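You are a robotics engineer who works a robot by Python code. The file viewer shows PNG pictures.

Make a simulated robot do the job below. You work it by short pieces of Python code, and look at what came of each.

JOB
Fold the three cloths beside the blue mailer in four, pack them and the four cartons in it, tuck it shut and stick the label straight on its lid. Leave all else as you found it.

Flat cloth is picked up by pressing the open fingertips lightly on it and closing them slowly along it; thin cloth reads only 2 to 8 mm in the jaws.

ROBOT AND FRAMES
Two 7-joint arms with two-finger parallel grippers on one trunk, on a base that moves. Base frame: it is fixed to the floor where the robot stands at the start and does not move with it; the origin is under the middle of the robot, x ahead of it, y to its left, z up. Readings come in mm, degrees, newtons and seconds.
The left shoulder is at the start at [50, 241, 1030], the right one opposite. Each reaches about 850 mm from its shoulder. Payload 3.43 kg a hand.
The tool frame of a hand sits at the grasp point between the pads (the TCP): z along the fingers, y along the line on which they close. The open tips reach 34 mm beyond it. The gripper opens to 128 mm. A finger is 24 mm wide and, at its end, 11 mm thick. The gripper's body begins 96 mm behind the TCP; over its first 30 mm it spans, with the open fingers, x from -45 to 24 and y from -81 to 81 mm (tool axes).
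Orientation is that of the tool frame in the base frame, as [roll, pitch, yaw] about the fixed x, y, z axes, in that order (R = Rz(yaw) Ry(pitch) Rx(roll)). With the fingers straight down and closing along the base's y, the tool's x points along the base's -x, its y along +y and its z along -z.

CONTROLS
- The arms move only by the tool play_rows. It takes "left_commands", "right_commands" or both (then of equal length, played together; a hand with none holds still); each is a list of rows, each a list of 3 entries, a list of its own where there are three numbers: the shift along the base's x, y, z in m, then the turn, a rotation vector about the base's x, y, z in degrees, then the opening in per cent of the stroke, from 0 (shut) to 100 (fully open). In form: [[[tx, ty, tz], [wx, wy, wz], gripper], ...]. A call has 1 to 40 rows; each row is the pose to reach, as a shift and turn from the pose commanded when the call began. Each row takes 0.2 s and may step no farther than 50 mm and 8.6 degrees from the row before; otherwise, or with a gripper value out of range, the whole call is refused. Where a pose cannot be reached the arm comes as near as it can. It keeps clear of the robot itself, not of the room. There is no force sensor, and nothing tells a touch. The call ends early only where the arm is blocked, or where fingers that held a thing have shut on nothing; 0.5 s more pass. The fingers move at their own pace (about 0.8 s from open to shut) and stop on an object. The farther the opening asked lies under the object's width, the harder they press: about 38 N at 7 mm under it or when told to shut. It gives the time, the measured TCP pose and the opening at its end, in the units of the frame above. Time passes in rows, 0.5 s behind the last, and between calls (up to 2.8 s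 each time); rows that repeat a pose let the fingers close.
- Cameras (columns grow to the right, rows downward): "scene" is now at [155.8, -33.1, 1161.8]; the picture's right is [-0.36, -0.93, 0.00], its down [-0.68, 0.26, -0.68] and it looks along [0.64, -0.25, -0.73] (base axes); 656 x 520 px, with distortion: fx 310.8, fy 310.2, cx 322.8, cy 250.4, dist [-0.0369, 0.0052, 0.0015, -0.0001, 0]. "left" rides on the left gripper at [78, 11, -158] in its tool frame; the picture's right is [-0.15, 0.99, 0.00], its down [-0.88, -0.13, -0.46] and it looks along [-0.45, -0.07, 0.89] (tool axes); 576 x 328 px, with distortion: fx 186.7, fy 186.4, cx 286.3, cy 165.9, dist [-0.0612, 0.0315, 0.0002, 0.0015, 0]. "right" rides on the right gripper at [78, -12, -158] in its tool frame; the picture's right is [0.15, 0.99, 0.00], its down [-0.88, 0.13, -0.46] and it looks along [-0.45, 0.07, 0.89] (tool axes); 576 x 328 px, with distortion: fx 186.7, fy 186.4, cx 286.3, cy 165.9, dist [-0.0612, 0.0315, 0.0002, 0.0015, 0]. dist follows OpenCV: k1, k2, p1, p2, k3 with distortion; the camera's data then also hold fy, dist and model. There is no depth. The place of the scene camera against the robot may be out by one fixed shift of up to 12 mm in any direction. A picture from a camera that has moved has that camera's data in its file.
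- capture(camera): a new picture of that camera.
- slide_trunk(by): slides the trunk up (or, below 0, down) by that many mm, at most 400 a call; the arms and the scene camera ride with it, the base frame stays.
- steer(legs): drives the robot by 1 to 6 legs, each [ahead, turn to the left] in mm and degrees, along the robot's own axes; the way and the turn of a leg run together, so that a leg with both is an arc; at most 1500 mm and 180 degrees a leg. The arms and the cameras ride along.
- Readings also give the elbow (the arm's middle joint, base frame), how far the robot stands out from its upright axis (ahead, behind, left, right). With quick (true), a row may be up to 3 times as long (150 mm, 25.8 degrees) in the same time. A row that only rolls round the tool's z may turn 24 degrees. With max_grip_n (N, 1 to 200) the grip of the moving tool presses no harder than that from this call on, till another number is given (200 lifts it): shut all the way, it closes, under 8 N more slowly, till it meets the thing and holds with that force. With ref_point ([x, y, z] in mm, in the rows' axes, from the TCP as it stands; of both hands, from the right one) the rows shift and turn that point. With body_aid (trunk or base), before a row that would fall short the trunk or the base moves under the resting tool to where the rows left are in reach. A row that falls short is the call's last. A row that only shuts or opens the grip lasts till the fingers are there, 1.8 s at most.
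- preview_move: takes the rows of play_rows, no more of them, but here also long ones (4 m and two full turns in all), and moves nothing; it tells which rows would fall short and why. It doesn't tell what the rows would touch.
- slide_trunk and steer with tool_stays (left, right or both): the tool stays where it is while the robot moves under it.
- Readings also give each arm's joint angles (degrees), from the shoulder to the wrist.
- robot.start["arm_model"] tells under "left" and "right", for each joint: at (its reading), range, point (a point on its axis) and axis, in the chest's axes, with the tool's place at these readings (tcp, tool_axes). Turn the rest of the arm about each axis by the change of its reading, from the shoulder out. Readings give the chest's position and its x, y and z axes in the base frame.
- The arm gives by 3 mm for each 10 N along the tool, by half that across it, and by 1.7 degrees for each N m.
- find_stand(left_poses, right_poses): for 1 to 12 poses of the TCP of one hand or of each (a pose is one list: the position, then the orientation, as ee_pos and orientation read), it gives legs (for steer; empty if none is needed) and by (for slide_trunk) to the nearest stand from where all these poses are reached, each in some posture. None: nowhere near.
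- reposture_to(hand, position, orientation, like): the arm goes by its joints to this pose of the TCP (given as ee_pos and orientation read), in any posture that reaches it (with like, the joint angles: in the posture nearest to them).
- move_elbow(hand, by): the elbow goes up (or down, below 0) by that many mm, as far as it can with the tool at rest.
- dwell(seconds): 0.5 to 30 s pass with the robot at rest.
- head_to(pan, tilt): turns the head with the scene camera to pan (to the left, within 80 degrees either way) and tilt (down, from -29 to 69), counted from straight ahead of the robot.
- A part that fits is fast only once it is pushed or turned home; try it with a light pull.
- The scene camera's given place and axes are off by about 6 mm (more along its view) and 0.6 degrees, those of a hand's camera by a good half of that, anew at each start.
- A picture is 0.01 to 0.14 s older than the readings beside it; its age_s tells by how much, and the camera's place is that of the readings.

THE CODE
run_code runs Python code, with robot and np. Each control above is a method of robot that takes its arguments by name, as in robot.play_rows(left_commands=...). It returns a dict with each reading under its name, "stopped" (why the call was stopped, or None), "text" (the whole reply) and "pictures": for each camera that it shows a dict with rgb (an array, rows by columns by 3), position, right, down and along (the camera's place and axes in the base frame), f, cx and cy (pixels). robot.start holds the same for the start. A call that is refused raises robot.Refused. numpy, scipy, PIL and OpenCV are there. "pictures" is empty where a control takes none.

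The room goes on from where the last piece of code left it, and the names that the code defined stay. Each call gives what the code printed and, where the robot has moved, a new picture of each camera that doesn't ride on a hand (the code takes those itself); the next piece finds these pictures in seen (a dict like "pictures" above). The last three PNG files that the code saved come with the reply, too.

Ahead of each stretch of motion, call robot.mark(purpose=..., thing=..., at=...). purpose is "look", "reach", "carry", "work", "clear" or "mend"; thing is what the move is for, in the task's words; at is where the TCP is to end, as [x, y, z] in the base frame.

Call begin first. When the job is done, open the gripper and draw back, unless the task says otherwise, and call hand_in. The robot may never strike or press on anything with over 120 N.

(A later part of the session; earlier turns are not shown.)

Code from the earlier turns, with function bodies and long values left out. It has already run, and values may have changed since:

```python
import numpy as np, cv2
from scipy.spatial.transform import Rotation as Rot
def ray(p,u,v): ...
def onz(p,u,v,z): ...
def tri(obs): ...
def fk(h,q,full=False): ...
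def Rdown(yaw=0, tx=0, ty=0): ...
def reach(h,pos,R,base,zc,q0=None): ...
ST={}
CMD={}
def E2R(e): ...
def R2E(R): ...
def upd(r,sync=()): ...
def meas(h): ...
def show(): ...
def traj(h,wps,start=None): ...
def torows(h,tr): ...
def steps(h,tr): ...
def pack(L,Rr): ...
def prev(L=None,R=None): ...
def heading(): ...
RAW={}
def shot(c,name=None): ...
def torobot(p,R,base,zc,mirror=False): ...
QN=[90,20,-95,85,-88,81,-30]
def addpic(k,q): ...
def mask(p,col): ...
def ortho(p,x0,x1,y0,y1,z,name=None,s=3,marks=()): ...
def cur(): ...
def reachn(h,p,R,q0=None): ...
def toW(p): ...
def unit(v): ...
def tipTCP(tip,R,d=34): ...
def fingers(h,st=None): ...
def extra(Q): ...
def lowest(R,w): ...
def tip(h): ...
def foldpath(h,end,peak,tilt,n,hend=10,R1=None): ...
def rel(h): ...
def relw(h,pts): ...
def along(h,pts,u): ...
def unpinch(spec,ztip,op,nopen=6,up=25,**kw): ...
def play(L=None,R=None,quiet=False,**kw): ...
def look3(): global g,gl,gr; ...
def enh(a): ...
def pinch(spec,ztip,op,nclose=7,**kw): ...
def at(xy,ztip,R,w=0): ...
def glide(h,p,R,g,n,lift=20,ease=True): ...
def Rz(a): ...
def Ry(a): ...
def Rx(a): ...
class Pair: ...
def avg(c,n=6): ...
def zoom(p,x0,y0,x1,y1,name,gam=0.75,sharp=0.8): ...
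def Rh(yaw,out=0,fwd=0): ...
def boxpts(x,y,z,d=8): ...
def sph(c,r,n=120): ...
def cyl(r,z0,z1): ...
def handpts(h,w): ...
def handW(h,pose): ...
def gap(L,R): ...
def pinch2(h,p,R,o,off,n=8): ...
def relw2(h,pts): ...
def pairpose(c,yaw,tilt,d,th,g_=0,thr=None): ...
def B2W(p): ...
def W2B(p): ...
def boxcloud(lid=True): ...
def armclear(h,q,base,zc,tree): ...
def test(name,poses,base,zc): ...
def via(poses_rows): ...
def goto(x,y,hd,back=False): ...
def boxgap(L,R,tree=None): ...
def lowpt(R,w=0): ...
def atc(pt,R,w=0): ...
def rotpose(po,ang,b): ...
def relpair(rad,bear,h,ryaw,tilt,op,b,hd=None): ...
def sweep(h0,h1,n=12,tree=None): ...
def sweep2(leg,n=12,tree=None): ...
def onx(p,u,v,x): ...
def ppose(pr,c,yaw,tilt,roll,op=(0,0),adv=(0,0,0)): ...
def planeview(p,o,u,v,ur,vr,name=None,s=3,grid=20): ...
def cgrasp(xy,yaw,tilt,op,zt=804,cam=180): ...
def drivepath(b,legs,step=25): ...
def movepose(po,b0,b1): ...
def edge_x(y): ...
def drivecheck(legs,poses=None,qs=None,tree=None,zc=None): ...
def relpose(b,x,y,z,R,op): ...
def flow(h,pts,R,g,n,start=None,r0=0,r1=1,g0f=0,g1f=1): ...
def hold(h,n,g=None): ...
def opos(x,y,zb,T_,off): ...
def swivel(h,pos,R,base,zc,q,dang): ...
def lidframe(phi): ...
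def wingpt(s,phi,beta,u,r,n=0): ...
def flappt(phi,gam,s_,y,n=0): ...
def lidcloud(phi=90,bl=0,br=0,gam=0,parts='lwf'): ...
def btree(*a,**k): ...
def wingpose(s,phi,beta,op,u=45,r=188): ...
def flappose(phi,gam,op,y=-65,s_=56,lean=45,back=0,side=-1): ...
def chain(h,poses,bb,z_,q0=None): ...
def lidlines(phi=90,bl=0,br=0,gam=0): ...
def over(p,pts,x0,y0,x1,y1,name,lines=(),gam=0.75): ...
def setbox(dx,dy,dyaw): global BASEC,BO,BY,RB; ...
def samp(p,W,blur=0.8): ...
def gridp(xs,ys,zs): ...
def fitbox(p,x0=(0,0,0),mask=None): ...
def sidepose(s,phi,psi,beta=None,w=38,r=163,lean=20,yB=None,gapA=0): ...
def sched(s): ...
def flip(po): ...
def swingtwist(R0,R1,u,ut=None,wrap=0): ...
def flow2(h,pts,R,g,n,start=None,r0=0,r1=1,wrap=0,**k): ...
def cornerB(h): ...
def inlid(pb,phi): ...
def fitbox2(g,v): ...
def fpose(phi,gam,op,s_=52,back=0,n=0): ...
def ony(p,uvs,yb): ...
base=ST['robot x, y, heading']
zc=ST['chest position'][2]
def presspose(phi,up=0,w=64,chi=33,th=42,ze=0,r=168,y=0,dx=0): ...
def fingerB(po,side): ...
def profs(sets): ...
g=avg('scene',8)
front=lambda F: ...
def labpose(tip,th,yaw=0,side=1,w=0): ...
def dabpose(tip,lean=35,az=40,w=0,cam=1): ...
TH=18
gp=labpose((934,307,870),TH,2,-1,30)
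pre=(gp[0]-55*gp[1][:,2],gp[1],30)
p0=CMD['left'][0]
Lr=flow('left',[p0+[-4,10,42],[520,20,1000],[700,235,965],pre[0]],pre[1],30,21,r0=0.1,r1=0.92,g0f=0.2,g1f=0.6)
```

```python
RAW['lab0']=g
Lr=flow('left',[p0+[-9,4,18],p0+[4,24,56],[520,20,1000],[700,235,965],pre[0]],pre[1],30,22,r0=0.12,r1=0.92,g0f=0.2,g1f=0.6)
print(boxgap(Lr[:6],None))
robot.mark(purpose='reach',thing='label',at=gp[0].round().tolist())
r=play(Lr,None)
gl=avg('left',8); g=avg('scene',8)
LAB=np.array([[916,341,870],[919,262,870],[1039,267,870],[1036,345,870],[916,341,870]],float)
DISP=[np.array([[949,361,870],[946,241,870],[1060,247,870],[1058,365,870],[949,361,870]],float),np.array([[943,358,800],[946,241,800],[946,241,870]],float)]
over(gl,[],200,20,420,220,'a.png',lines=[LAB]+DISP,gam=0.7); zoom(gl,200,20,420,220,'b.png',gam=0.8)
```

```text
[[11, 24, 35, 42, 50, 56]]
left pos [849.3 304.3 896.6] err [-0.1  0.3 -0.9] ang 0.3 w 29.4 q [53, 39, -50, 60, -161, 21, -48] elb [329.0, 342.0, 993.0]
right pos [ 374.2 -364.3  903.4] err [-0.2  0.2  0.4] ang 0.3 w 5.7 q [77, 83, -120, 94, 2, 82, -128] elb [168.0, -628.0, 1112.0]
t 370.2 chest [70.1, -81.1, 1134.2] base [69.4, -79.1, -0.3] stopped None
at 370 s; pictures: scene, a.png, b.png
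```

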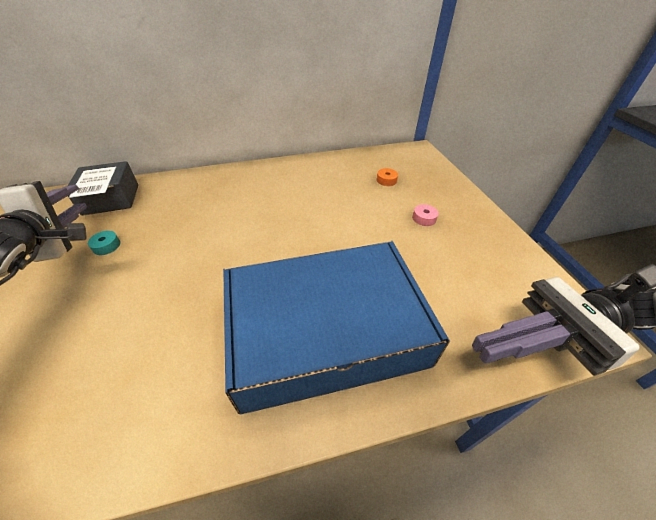

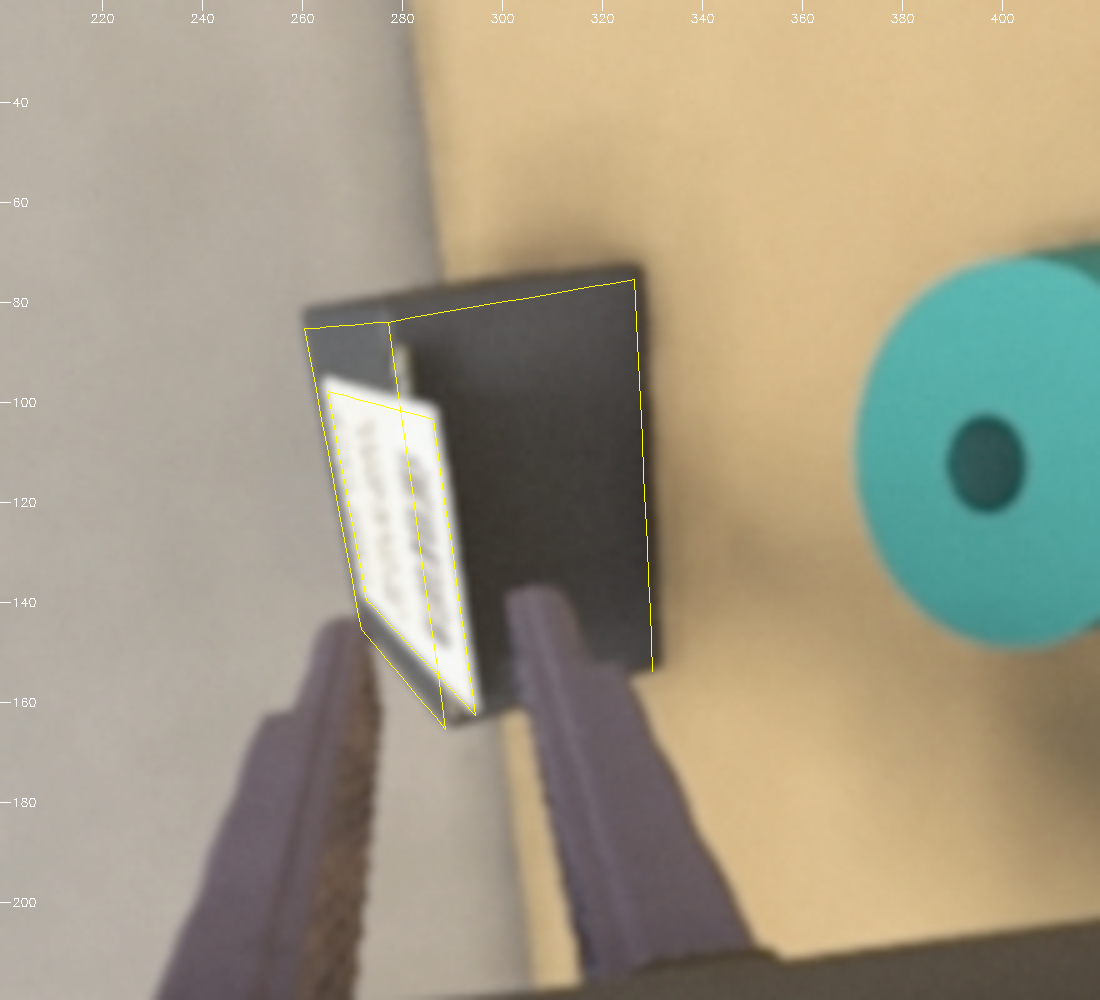

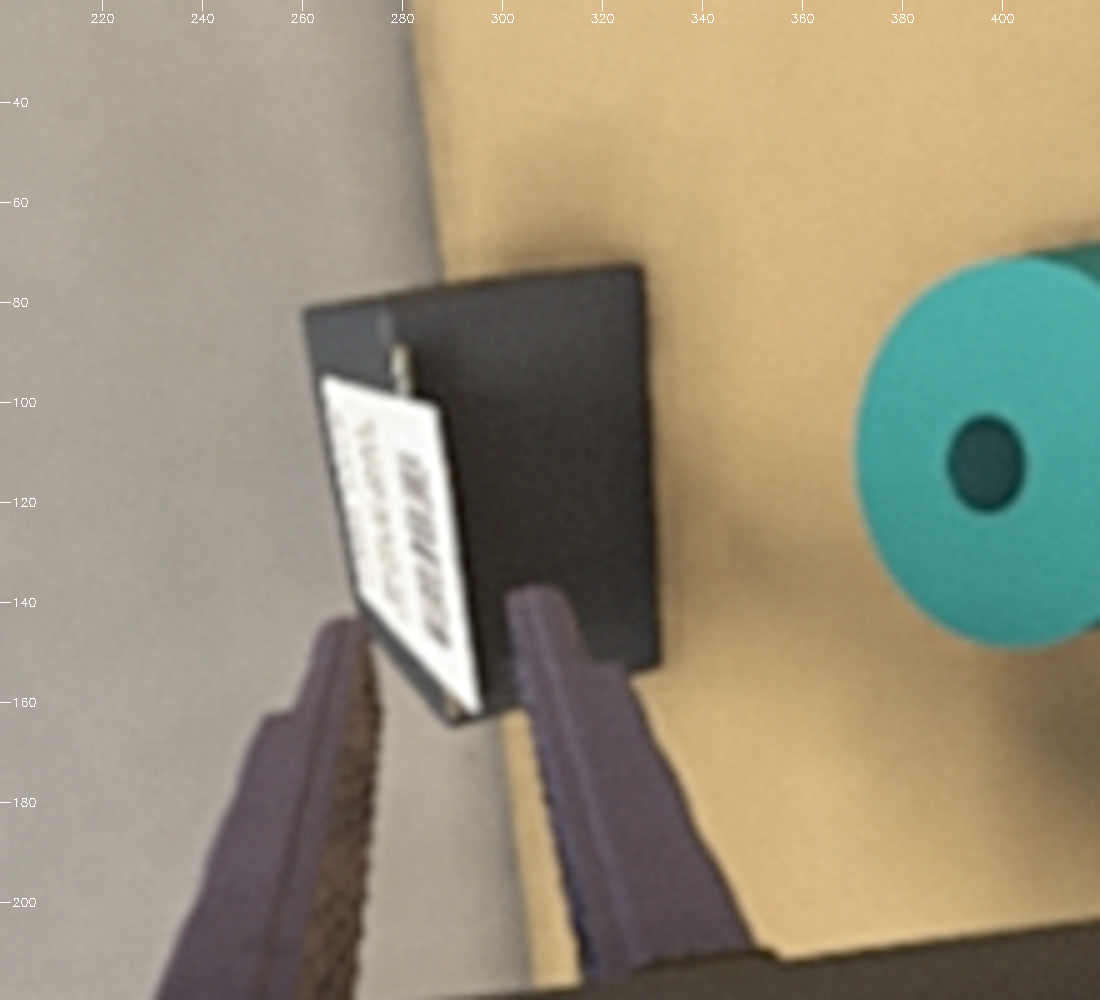

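```python
RAW['lab1']=gl; RAW['shut']=g; g0=RAW['lab0']
cs={}
for nm,a,b in(('FL',(68,197),(296,162.3)),('FR',(105.5,191.5),(287.3,101)),('BR',(116,165.5),(264,94.3)),('BL',(83,170),(272,140)),('barR',(113,185.5),(280,89)),('topFR',(118,184),(277.5,79)),('botFR',(130.5,207.5),(328,72)),('botFL',(80.5,215),(332,152.5))):
    cs[nm],e=tri([(g0,*a),(gl,*b)]); print(nm,cs[nm],e)
for z in (869,870,871): print(z,np.round([onz(gl,u,v,z) for u,v in[(296,162.3),(287.3,101),(264,94.3),(272,140)]],1)[:,:2].tolist())
print('bottom',onz(gl,328,72,800.),onz(gl,332,152.5,800.))
ortho(g,370,640,-340,20,885,'a.png',s=3)
zoom(g,200,225,470,425,'b.png')
```

```text
FL [923.2 345.5 865.8] [0.4, 0.4]
FR [917.3 260.1 869.9] [1.4, 1.4]
BR [1028.7  260.9  873.9] [1.6, 1.6]
BL [1031.6  343.3  872.4] [0.6, 0.6]
barR [936.8 247.6 871.3] [1.6, 1.6]
topFR [937.9 236.  872.6] [1.9, 1.9]
botFR [937.8 236.8 803.8] [1.6, 1.6]
botFL [955.2 364.6 790.5] [1.7, 1.7]
869 [[913.0, 339.5], [916.4, 259.1], [1047.4, 262.0], [1050.3, 350.7]]
870 [[909.9, 337.8], [913.2, 258.6], [1042.4, 261.4], [1045.2, 348.8]]
871 [[906.8, 336.1], [910.1, 258.0], [1037.3, 260.8], [1040.2, 347.0]]
bottom [941.23567251 236.73454844 800.        ] [936.77920013 353.1438229  800.        ]
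at 370 s; pictures: a.png, b.png
```

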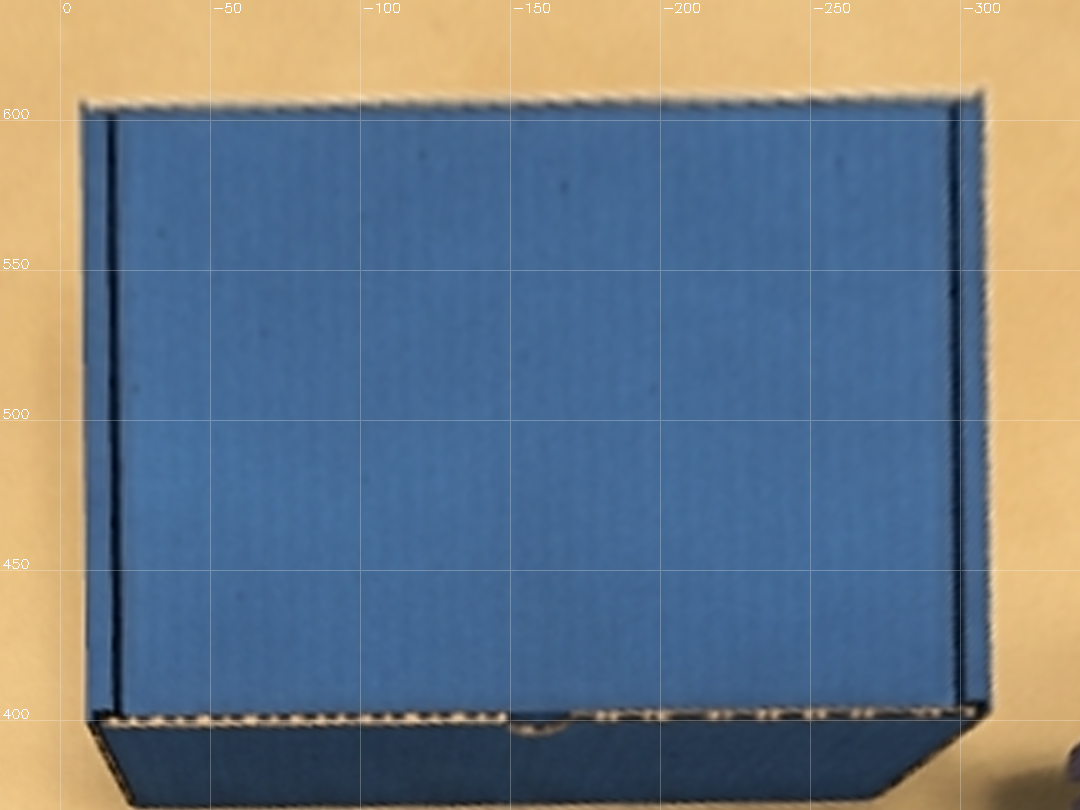

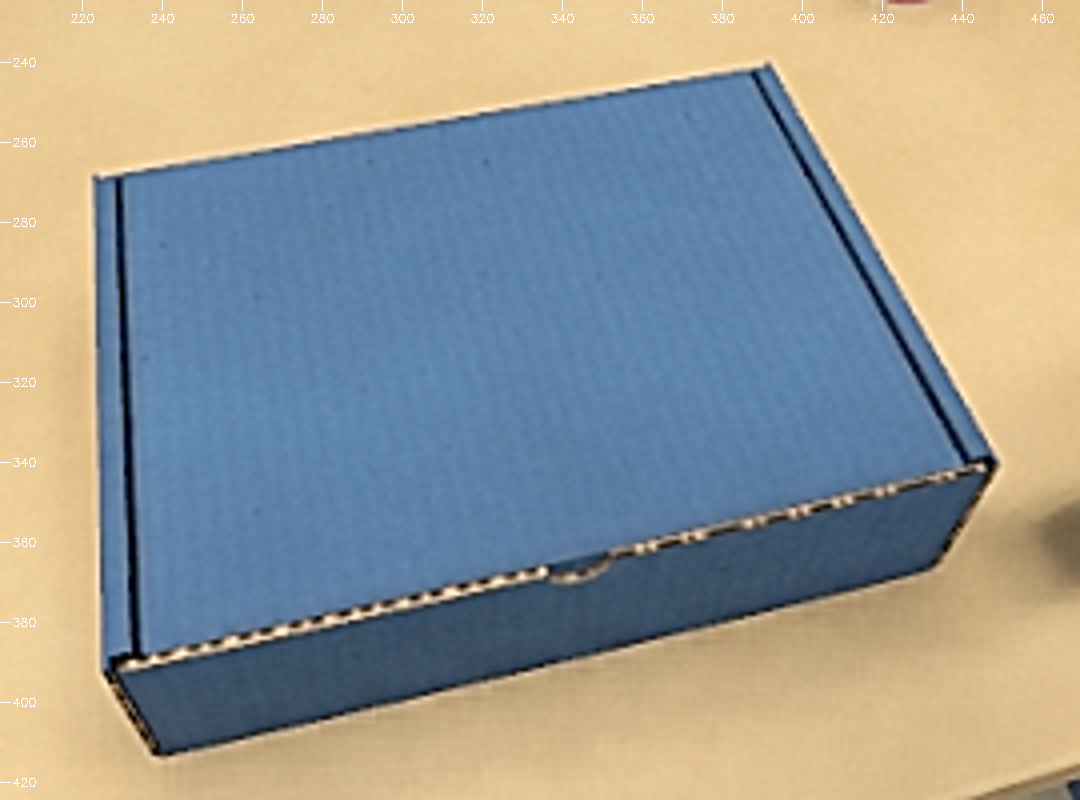

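```python
print('top of block',onx(gl,277.5,79,941.2),'bar',onx(gl,280,89,939.))
gp=labpose((929,300,870.5),TH,2.2,-1,22)
robot.mark(purpose='reach',thing='label',at=gp[0].round().tolist())
Lr=flow('left',[gp[0]],gp[1],22,6)
r=play(Lr,None)
gl=avg('left',8); g=avg('scene',4); RAW['lab2']=gl
LAB=np.array([[911.5,338.7,870],[914.8,258.9,870],[1035,263.5,870],[1032,343.3,870],[911.5,338.7,870]],float)
over(gl,[],220,40,380,200,'a.png',lines=[LAB],gam=0.7); zoom(gl,220,40,380,200,'b.png',gam=0.8); zoom(g,20,140,160,270,'c.png',gam=0.9)
```

```text
top of block [941.2 235.1 870. ] bar [939.  246.9 869.3]
left pos [896.7 298.2 881.4] err [ 0.  -0.6  0.4] ang 0.2 w 23.5 q [63, 28, -60, 35, -150, 10, -55] elb [378.0, 289.0, 1016.0]
right pos [ 374.4 -364.4  903.2] err [0.  0.1 0.2] ang 0.3 w 5.7 q [77, 83, -120, 94, 2, 82, -128] elb [168.0, -628.0, 1112.0]
t 371.6 chest [70.3, -81.3, 1134.2] base [69.4, -79.1, -0.3] stopped None
at 372 s; pictures: scene, a.png, b.png, c.png
```

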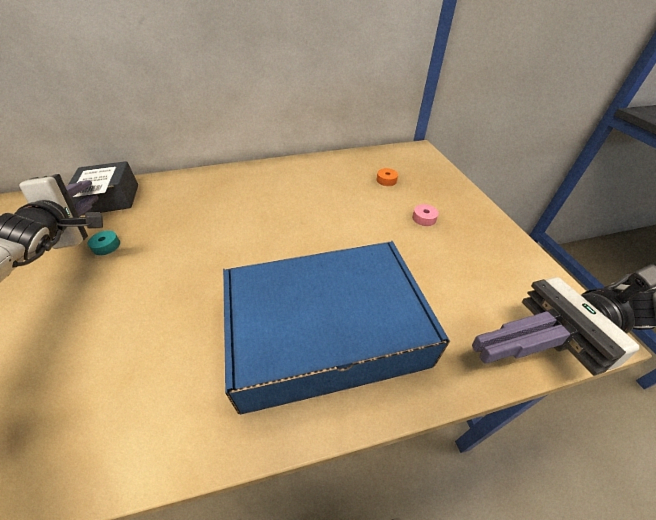

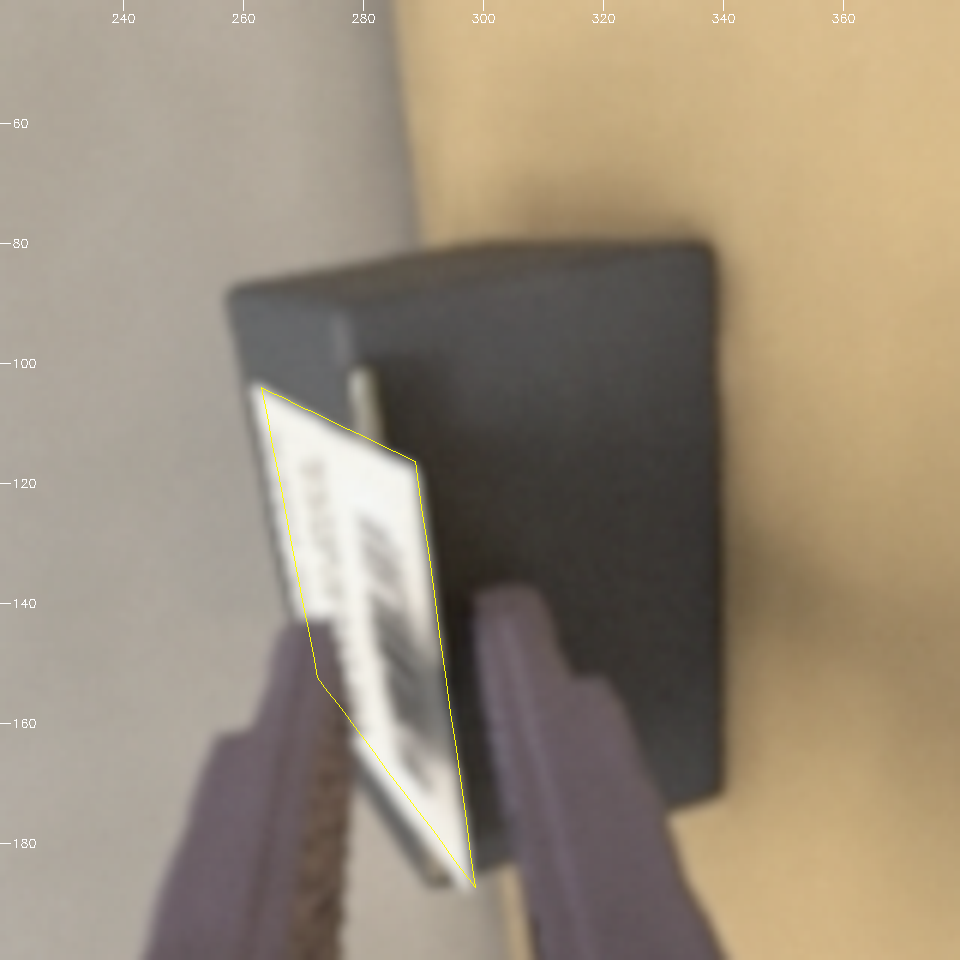

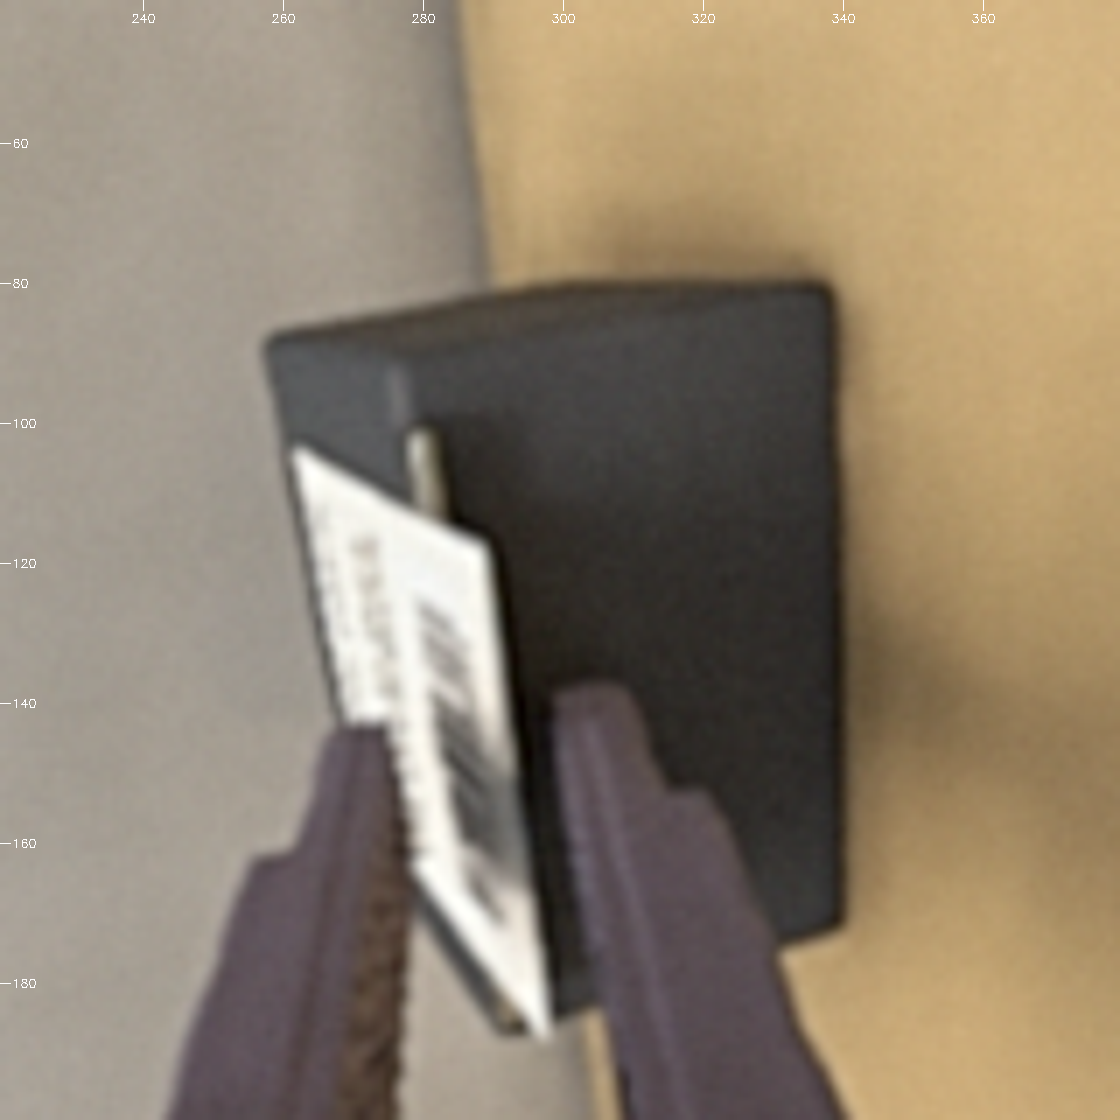

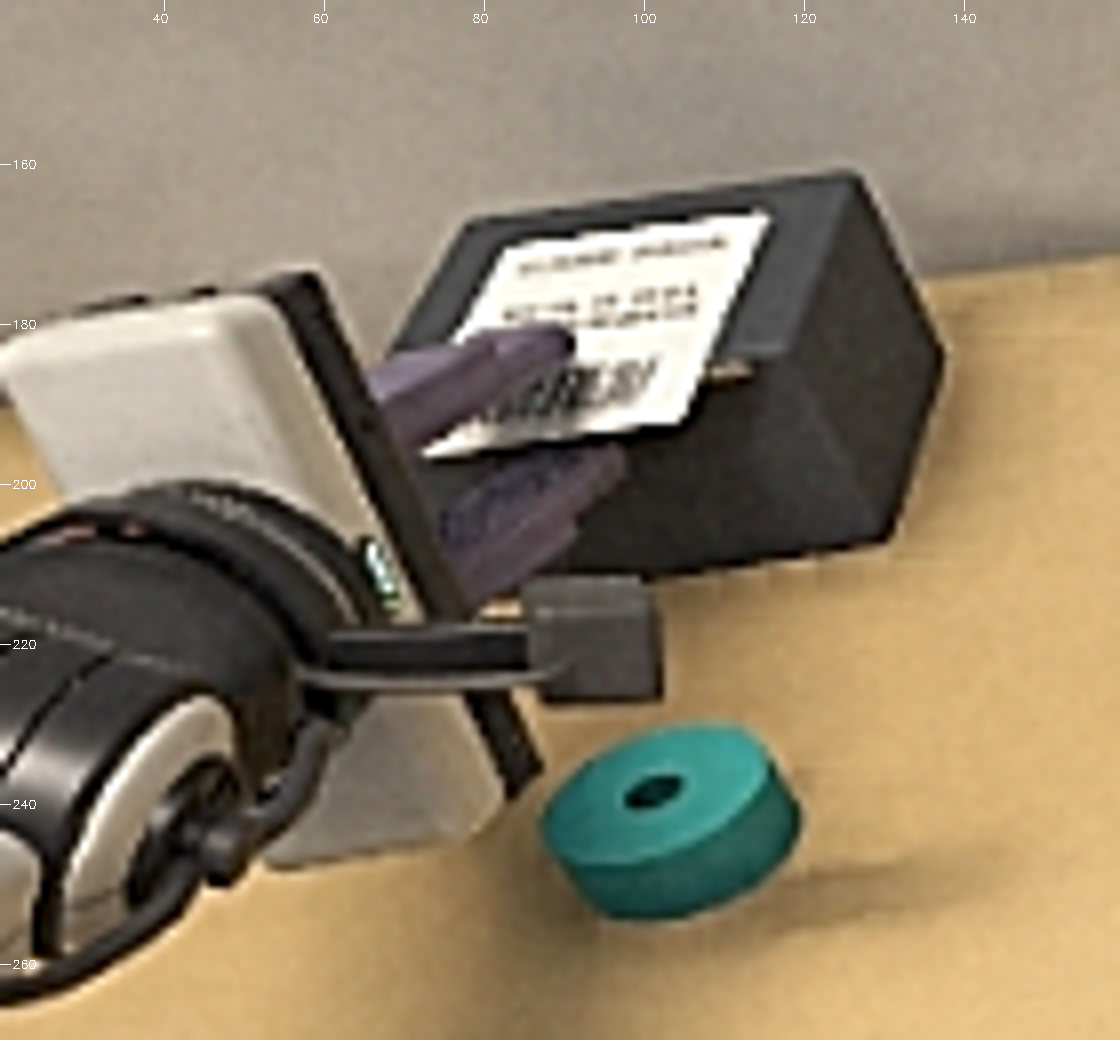

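```python
Lr=[(gp[0],gp[1],0)]
r=play(Lr,None,max_grip_n=15)
gl=avg('left',4); zoom(gl,220,40,380,200,'a.png',gam=0.8)
robot.mark(purpose='carry',thing='label',at=[470,-158,915])
up=labpose((927,300,884),TH-2,2.2,-1,0)
r=play(flow('left',[up[0]],up[1],0,3),None)
gl=avg('left',4); g=avg('scene',4)
zoom(gl,220,40,380,200,'b.png',gam=0.8); zoom(g,20,140,160,270,'c.png',gam=0.9)
```

```text
left pos [897.5 298.6 888.1] err [ 0.8 -0.2  7.1] ang 1.1 w 0.6 q [63, 28, -59, 35, -151, 9, -55] elb [378.0, 289.0, 1016.0]
right pos [ 373.5 -364.6  903.4] err [-0.9 -0.1  0.4] ang 0.2 w 5.7 q [77, 83, -120, 93, 2, 82, -128] elb [168.0, -628.0, 1112.0]
t 373.2 chest [69.2, -81.4, 1134.3] base [69.4, -79.1, -0.3] stopped None
left pos [894.5 299.8 893. ] err [ 0.2  1.1 -0.4] ang 0.2 w 0.4 q [61, 29, -54, 39, -156, 11, -54] elb [371.0, 295.0, 1009.0]
right pos [ 374.4 -364.2  903.3] err [0.  0.3 0.3] ang 0.3 w 5.7 q [77, 83, -120, 94, 2, 82, -128] elb [168.0, -628.0, 1112.0]
t 374.8 chest [70.3, -80.9, 1134.2] base [69.4, -79.1, -0.3] stopped None
at 375 s; pictures: scene, a.png, b.png, c.png
```

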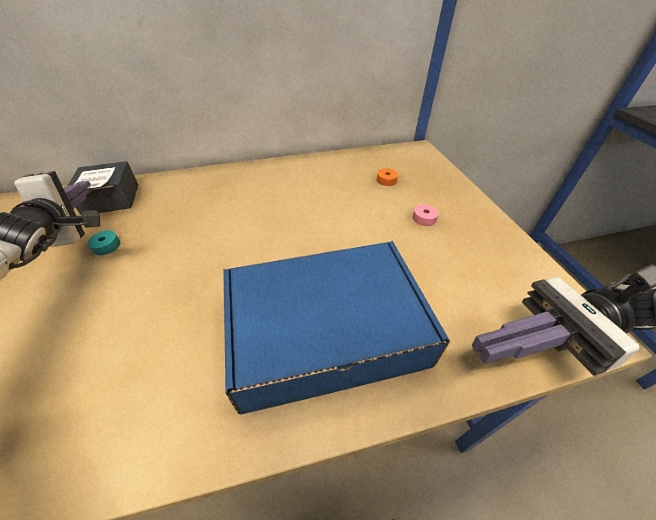

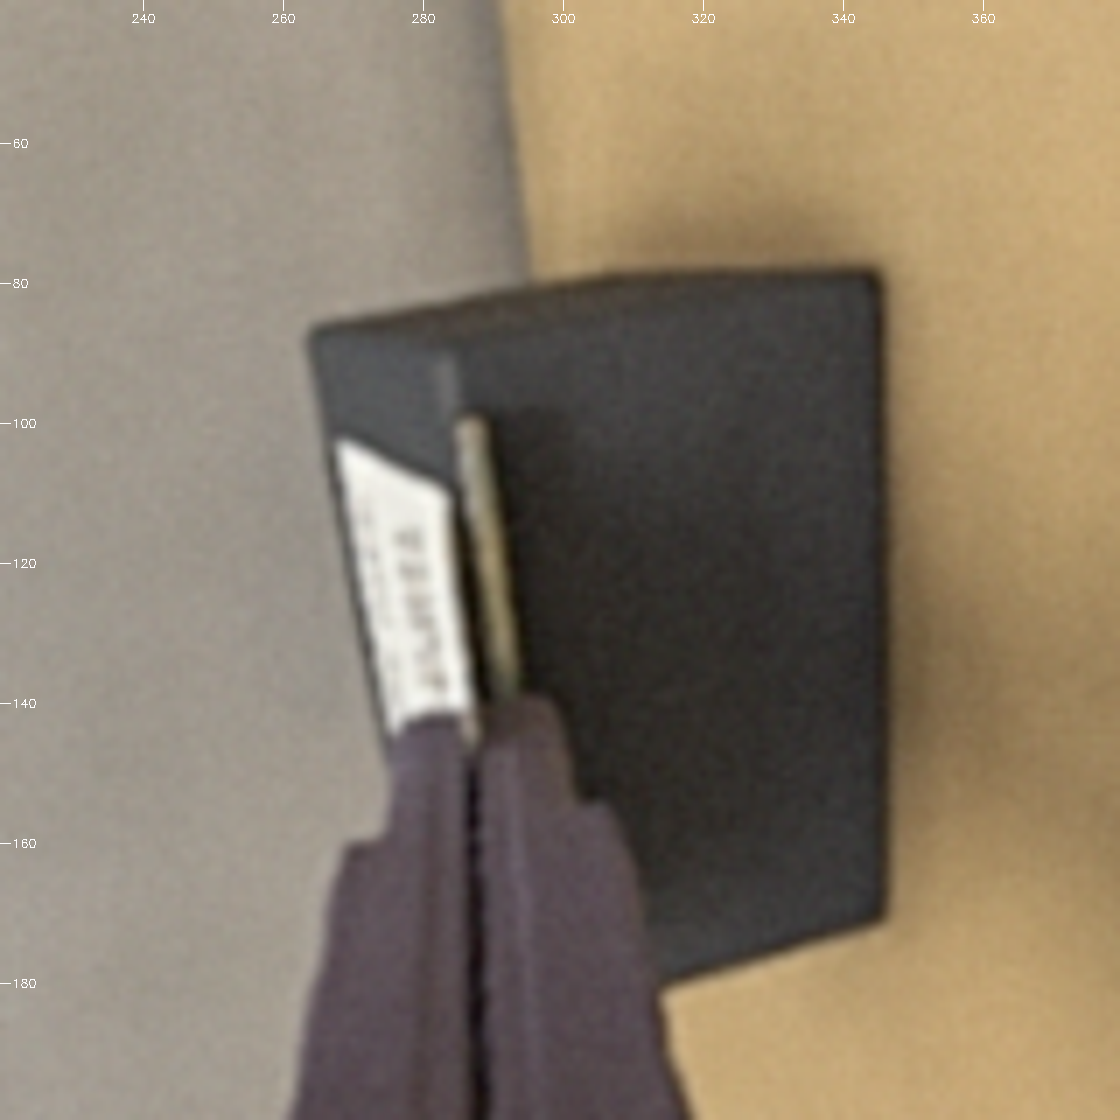

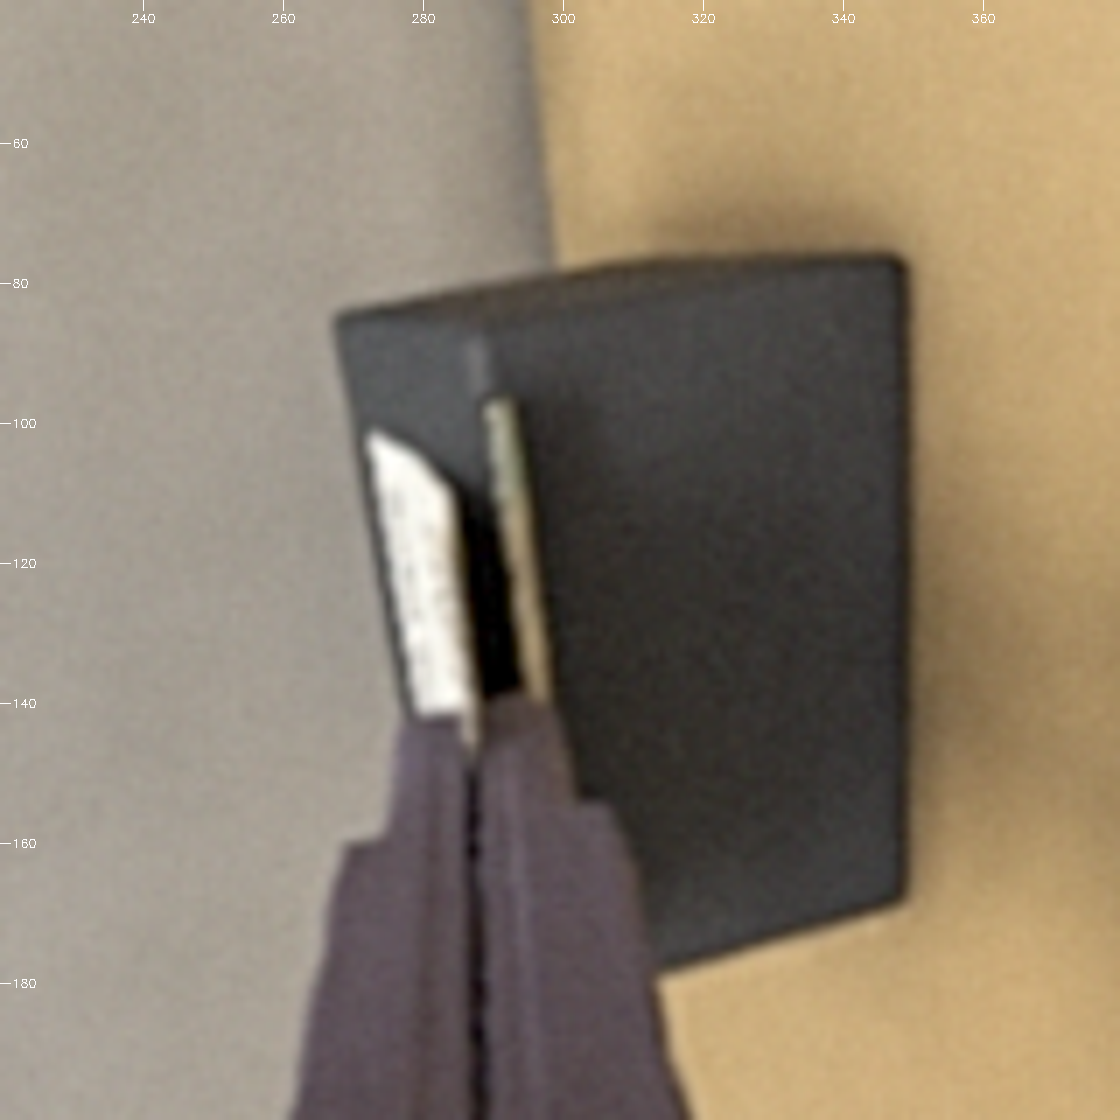

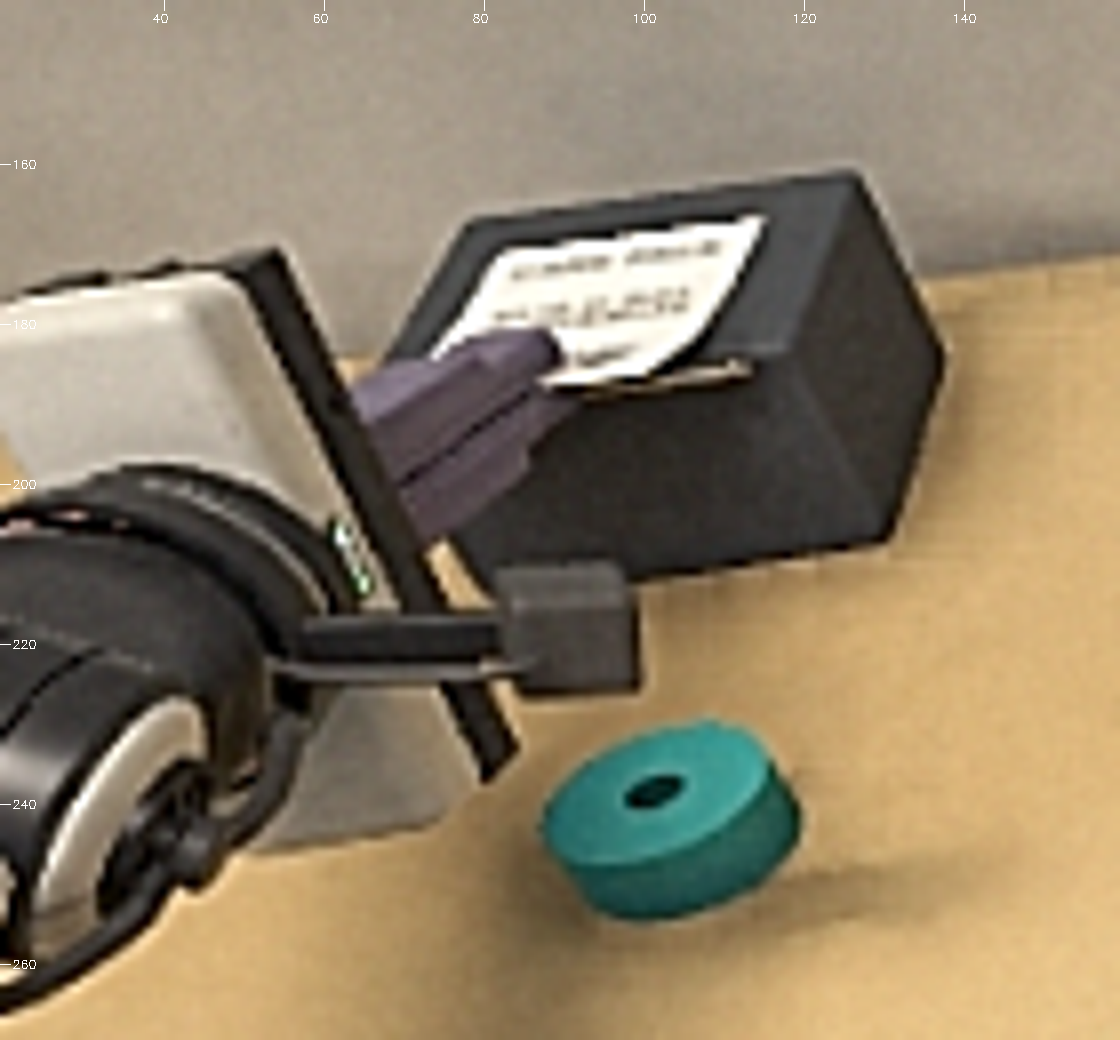

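```python
up=labpose((900,280,960),10,1.5,-1,0)
p0=CMD['left'][0]
Lr=flow('left',[p0+[-4,0,35],up[0]],up[1],0,6)
r=play(Lr,None)
gl=avg('left',6); g=avg('scene',6)
zoom(gl,220,60,380,200,'b.png',gam=0.8); zoom(g,20,100,160,230,'c.png',gam=0.9)
```

```text
left pos [866.3 279.2 966.1] err [-0.2  0.1  0.2] ang 0.3 w 0.4 q [48, 28, -25, 63, -163, 24, -69] elb [338.0, 299.0, 960.0]
right pos [ 374.2 -364.2  903.4] err [-0.2  0.3  0.4] ang 0.3 w 5.7 q [77, 83, -120, 94, 2, 82, -128] elb [168.0, -628.0, 1111.0]
t 376.5 chest [70.1, -81.0, 1133.4] base [69.4, -79.1, -0.3] stopped None
at 376 s; pictures: scene, b.png, c.png
```

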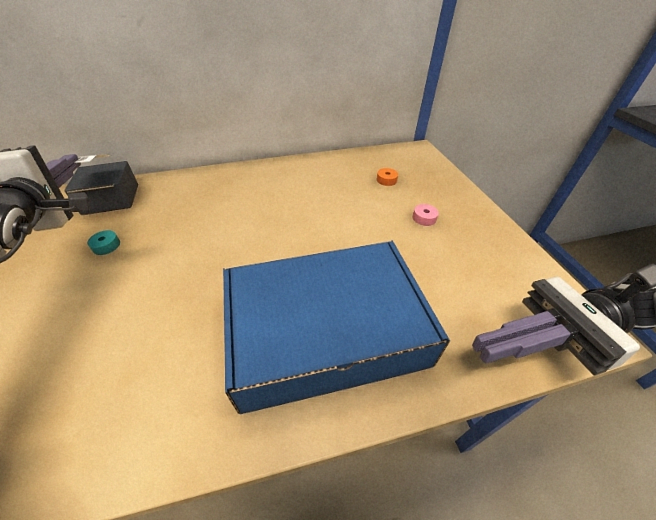

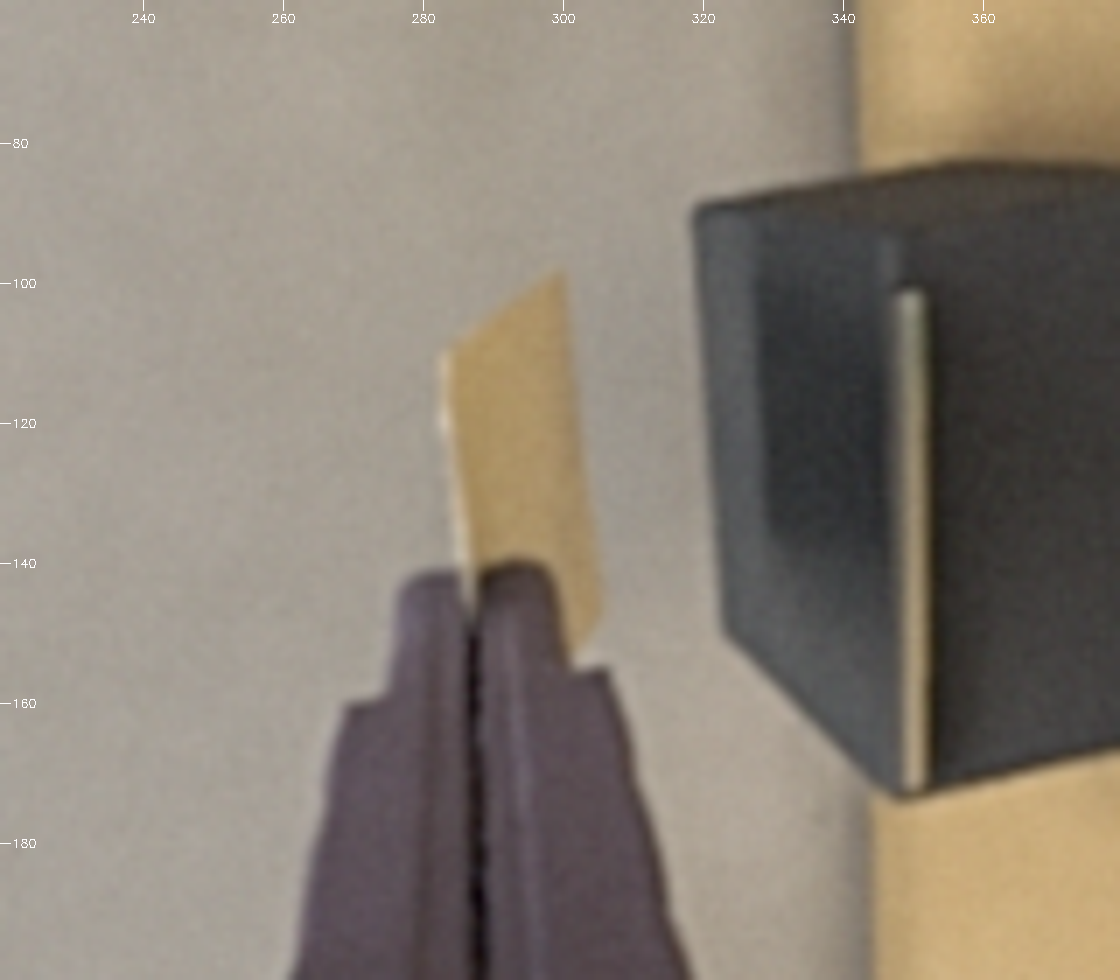

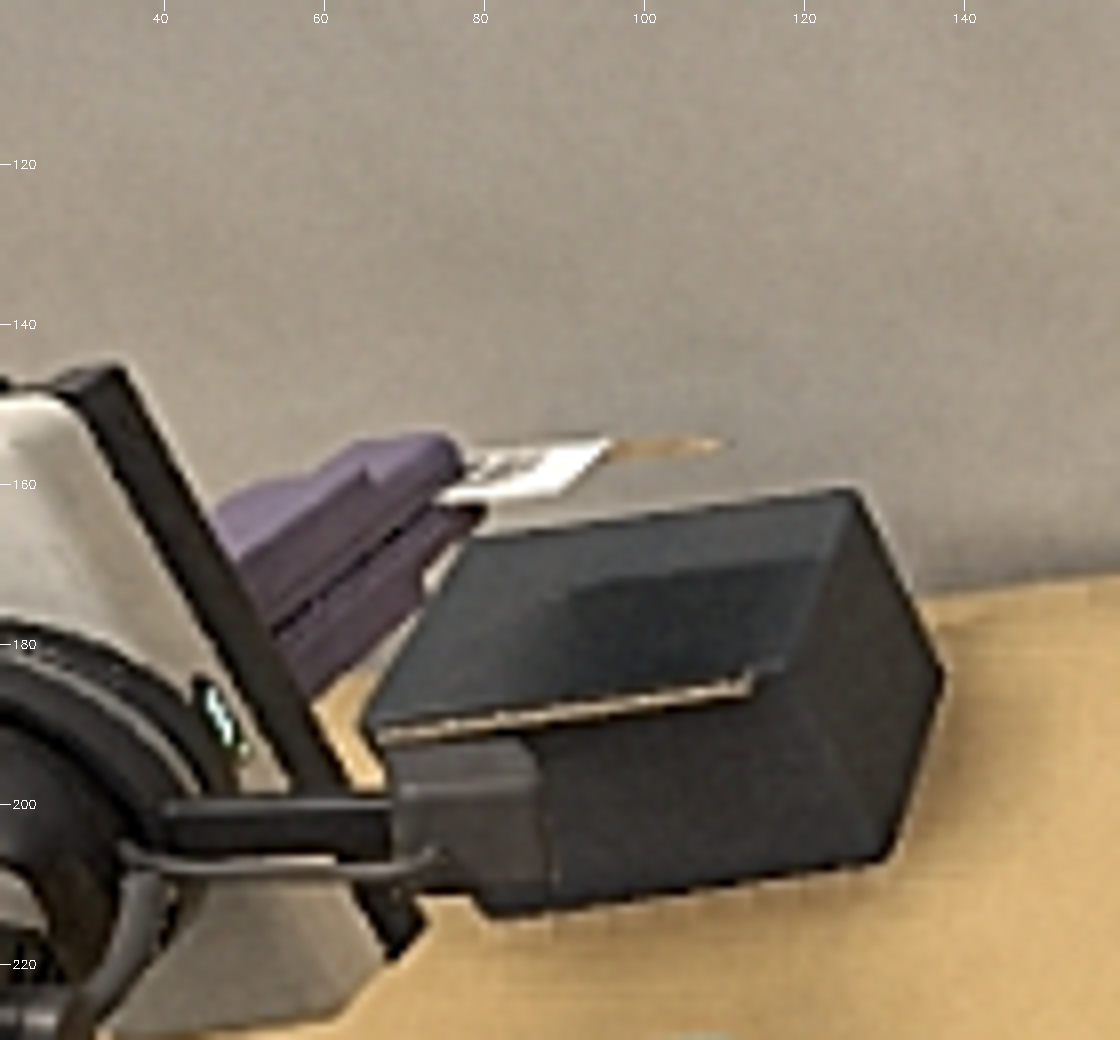

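```python
def intool(p,h,uvs,xs_):
    P0,R0=meas(h); out=[]
    for (u,v),x in zip(uvs,xs_):
        o,d=ray(p,u,v); o=R0.T@(o-P0); d=R0.T@d; out.append(o+d*(x-o[0])/d[0])
    return np.round(out,1)
print(intool(gl,'left',[(300,97.5),(306,148),(282.5,109.5)],[39,-41,39]))
setbox(0.3,-2.5,-0.5); BOXT=btree(0,90,90,90)
for back in (130,160,190):
    sh=np.array([back,0,0.]); S=lambda po:(po[0]+sh,po[1],po[2])
    l1=S(labpose((461,-159,935),6,0.85,-1)); l2=S(labpose((461,-159,899),10,0.85,-1)); l3=S(labpose((432,-159,904),10,0.85,-1,10))
    Lr=flow('left',[l1[0]+[30,160,50],l1[0]],l1[1],0,16)+[l2,l3]
    r1=S(dabpose((548,-225,950),25,0.85,40,-1)); r2=S(dabpose((550,-159,885),25,0.85,40,-1)); r3=S(dabpose((490,-159,885),25,0.85,40,-1))
    Rr=flow('right',[r1[0]+[-80,-110,20],r1[0]],r1[1],40,16)+[r2,r3]
    print(back,robot.preview_move(left_commands=torows('left',Lr),right_commands=torows('right',Rr))['text'],gap(Lr,Rr)[-5:])
    print('  ',chain('left',Lr[3::4]+[l2,l3],base,zc,ST['left_joint angles'])[-3:],chain('right',Rr[3::4]+[r2,r3],base,zc,ST['right_joint angles'])[-3:])
print([l for l in r['text'].split('\n') if 'stands' in l])
```

```text
[[ 39.   25.6 149.6]
 [-41.   25.2 135.2]
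 [ 39.   -0.8  66.7]]
130 left hand would fall short: row 2, 3, 4, 5, 6, 7, 8, 9, 10, 11, 12, 13, 14, 15, 16, 17, 18 (row 2: joint 5 at its end (1 is at the shoulder); short by 6.0 mm and 0.0 degrees; another posture of the arm reaches the last pose; with body_aid the robot looks for a place from which the rows are in reach) [115, 82, 71, 59, 27]
   [([-42, -22, -30, 111, -163, 0, -168], np.float64(178.7), np.float64(33.9)), ([-41, -22, -26, 109, -163, 3, -167], np.float64(182.3), np.float64(35.1)), ([-50, -22, -34, 112, -159, -2, -171], np.float64(174.9), np.float64(31.3))] [([101, 32, -93, 90, -102, 79, 58], np.float64(0.0), np.float64(0.0)), ([96, 22, -98, 85, -107, 73, 67], np.float64(0.0), np.float64(0.0)), ([98, 26, -100, 101, -109, 76, 77], np.float64(0.0), np.float64(0.0))]
160 left hand would fall short: row 2, 3, 4, 5, 6, 7, 8, 9, 10, 11, 12, 13, 14, 15, 16, 17, 18 (row 2: joint 5 at its end (1 is at the shoulder); short by 9.0 mm and 0.0 degrees; another posture of the arm reaches the last pose; with body_aid the robot looks for a place from which the rows are in reach) [115, 82, 71, 59, 27]
   [([-33, -22, -22, 109, -163, 6, -167], np.float64(188.6), np.float64(36.2)), ([-32, -22, -17, 108, -163, 8, -166], np.float64(192.6), np.float64(36.8)), ([-42, -22, -26, 110, -163, 4, -167], np.float64(186.6), np.float64(35.2))] [([100, 28, -94, 81, -101, 77, 53], np.float64(0.0), np.float64(0.0)), ([95, 18, -98, 77, -106, 72, 61], np.float64(0.0), np.float64(0.0)), ([97, 24, -99, 93, -108, 75, 72], np.float64(0.0), np.float64(0.0))]
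190 left hand would fall short: row 2, 3, 4, 5, 6, 7, 8, 9, 10, 11, 12, 13, 14, 15, 16, 17, 18 (row 2: joint 5 at its end (1 is at the shoulder); short by 10.0 mm and 0.0 degrees; another posture of the arm reaches the last pose; with body_aid the robot looks for a place from which the rows are in reach) [115, 82, 71, 59, 27]
   [([-22, -22, -12, 107, -163, 11, -165], np.float64(197.9), np.float64(36.8)), ([-19, -22, -7, 106, -163, 13, -164], np.float64(206.5), np.float64(36.3)), ([-32, -22, -17, 108, -163, 9, -166], np.float64(195.4), np.float64(36.7))] [([100, 24, -94, 71, -100, 76, 48], np.float64(0.0), np.float64(0.0)), ([94, 15, -97, 66, -104, 71, 54], np.float64(0.0), np.float64(0.0)), ([96, 22, -99, 85, -107, 73, 67], np.float64(0.0), np.float64(0.0))]
['stands out: [830.0, 280.0, 450.0, 600.0]']
at 376 s; pictures: scene
```

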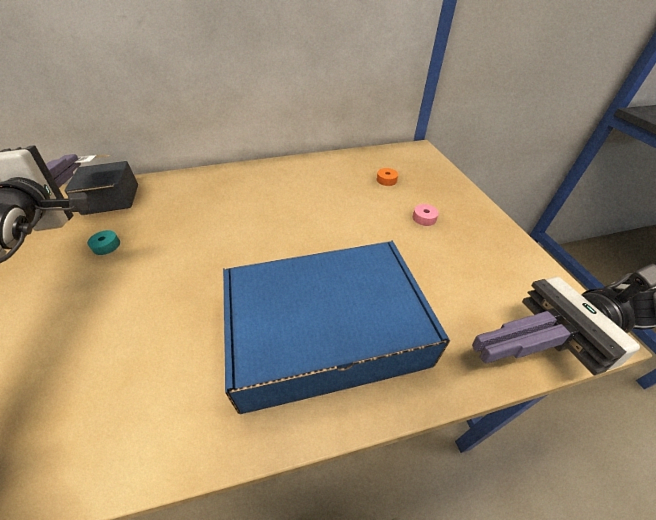

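```python
q0=np.array(ST['left_joint angles'],float)
bb=[69.4-160,-79+0.8,-0.3]
tgt=labpose((455,-159,965),8,0.85,-1)
sols=[]
for seed in ([99,-16,-129,93,-152,91,43],[99,-16,-129,93,28,-91,-137],[70,-10,-90,93,10,-91,-170],[60,-10,-70,93,0,-91,170],[115,-15,-135,93,-140,91,50]):
    q,e_,a_=reach('left',tgt[0],tgt[1],bb,zc,np.array(seed,float)); print(q,e_,a_, (fk('left',q,True)[2][3]+[bb[0],bb[1],zc]).round()); sols.append(q)
```

```text
[ 108.  -19. -128.  101. -147.   98.   48.] 0.0 0.0 [ 237.   47. 1212.]
[ 101.  -14. -123.  101.   25. -102. -140.] 0.0 0.0 [ 253.   72. 1180.]
[  98.  -12. -121.  101.   21. -103. -143.] 0.0 0.0 [ 258.   82. 1166.]
[ 21. -12. -59. 101. -57. -76. 144.] 0.0 0.0 [ 76.  82. 858.]
[ 108.  -19. -128.  101. -147.   98.   48.] 0.0 0.0 [ 237.   47. 1212.]
at 376 s; pictures: none, as the robot has not moved
```

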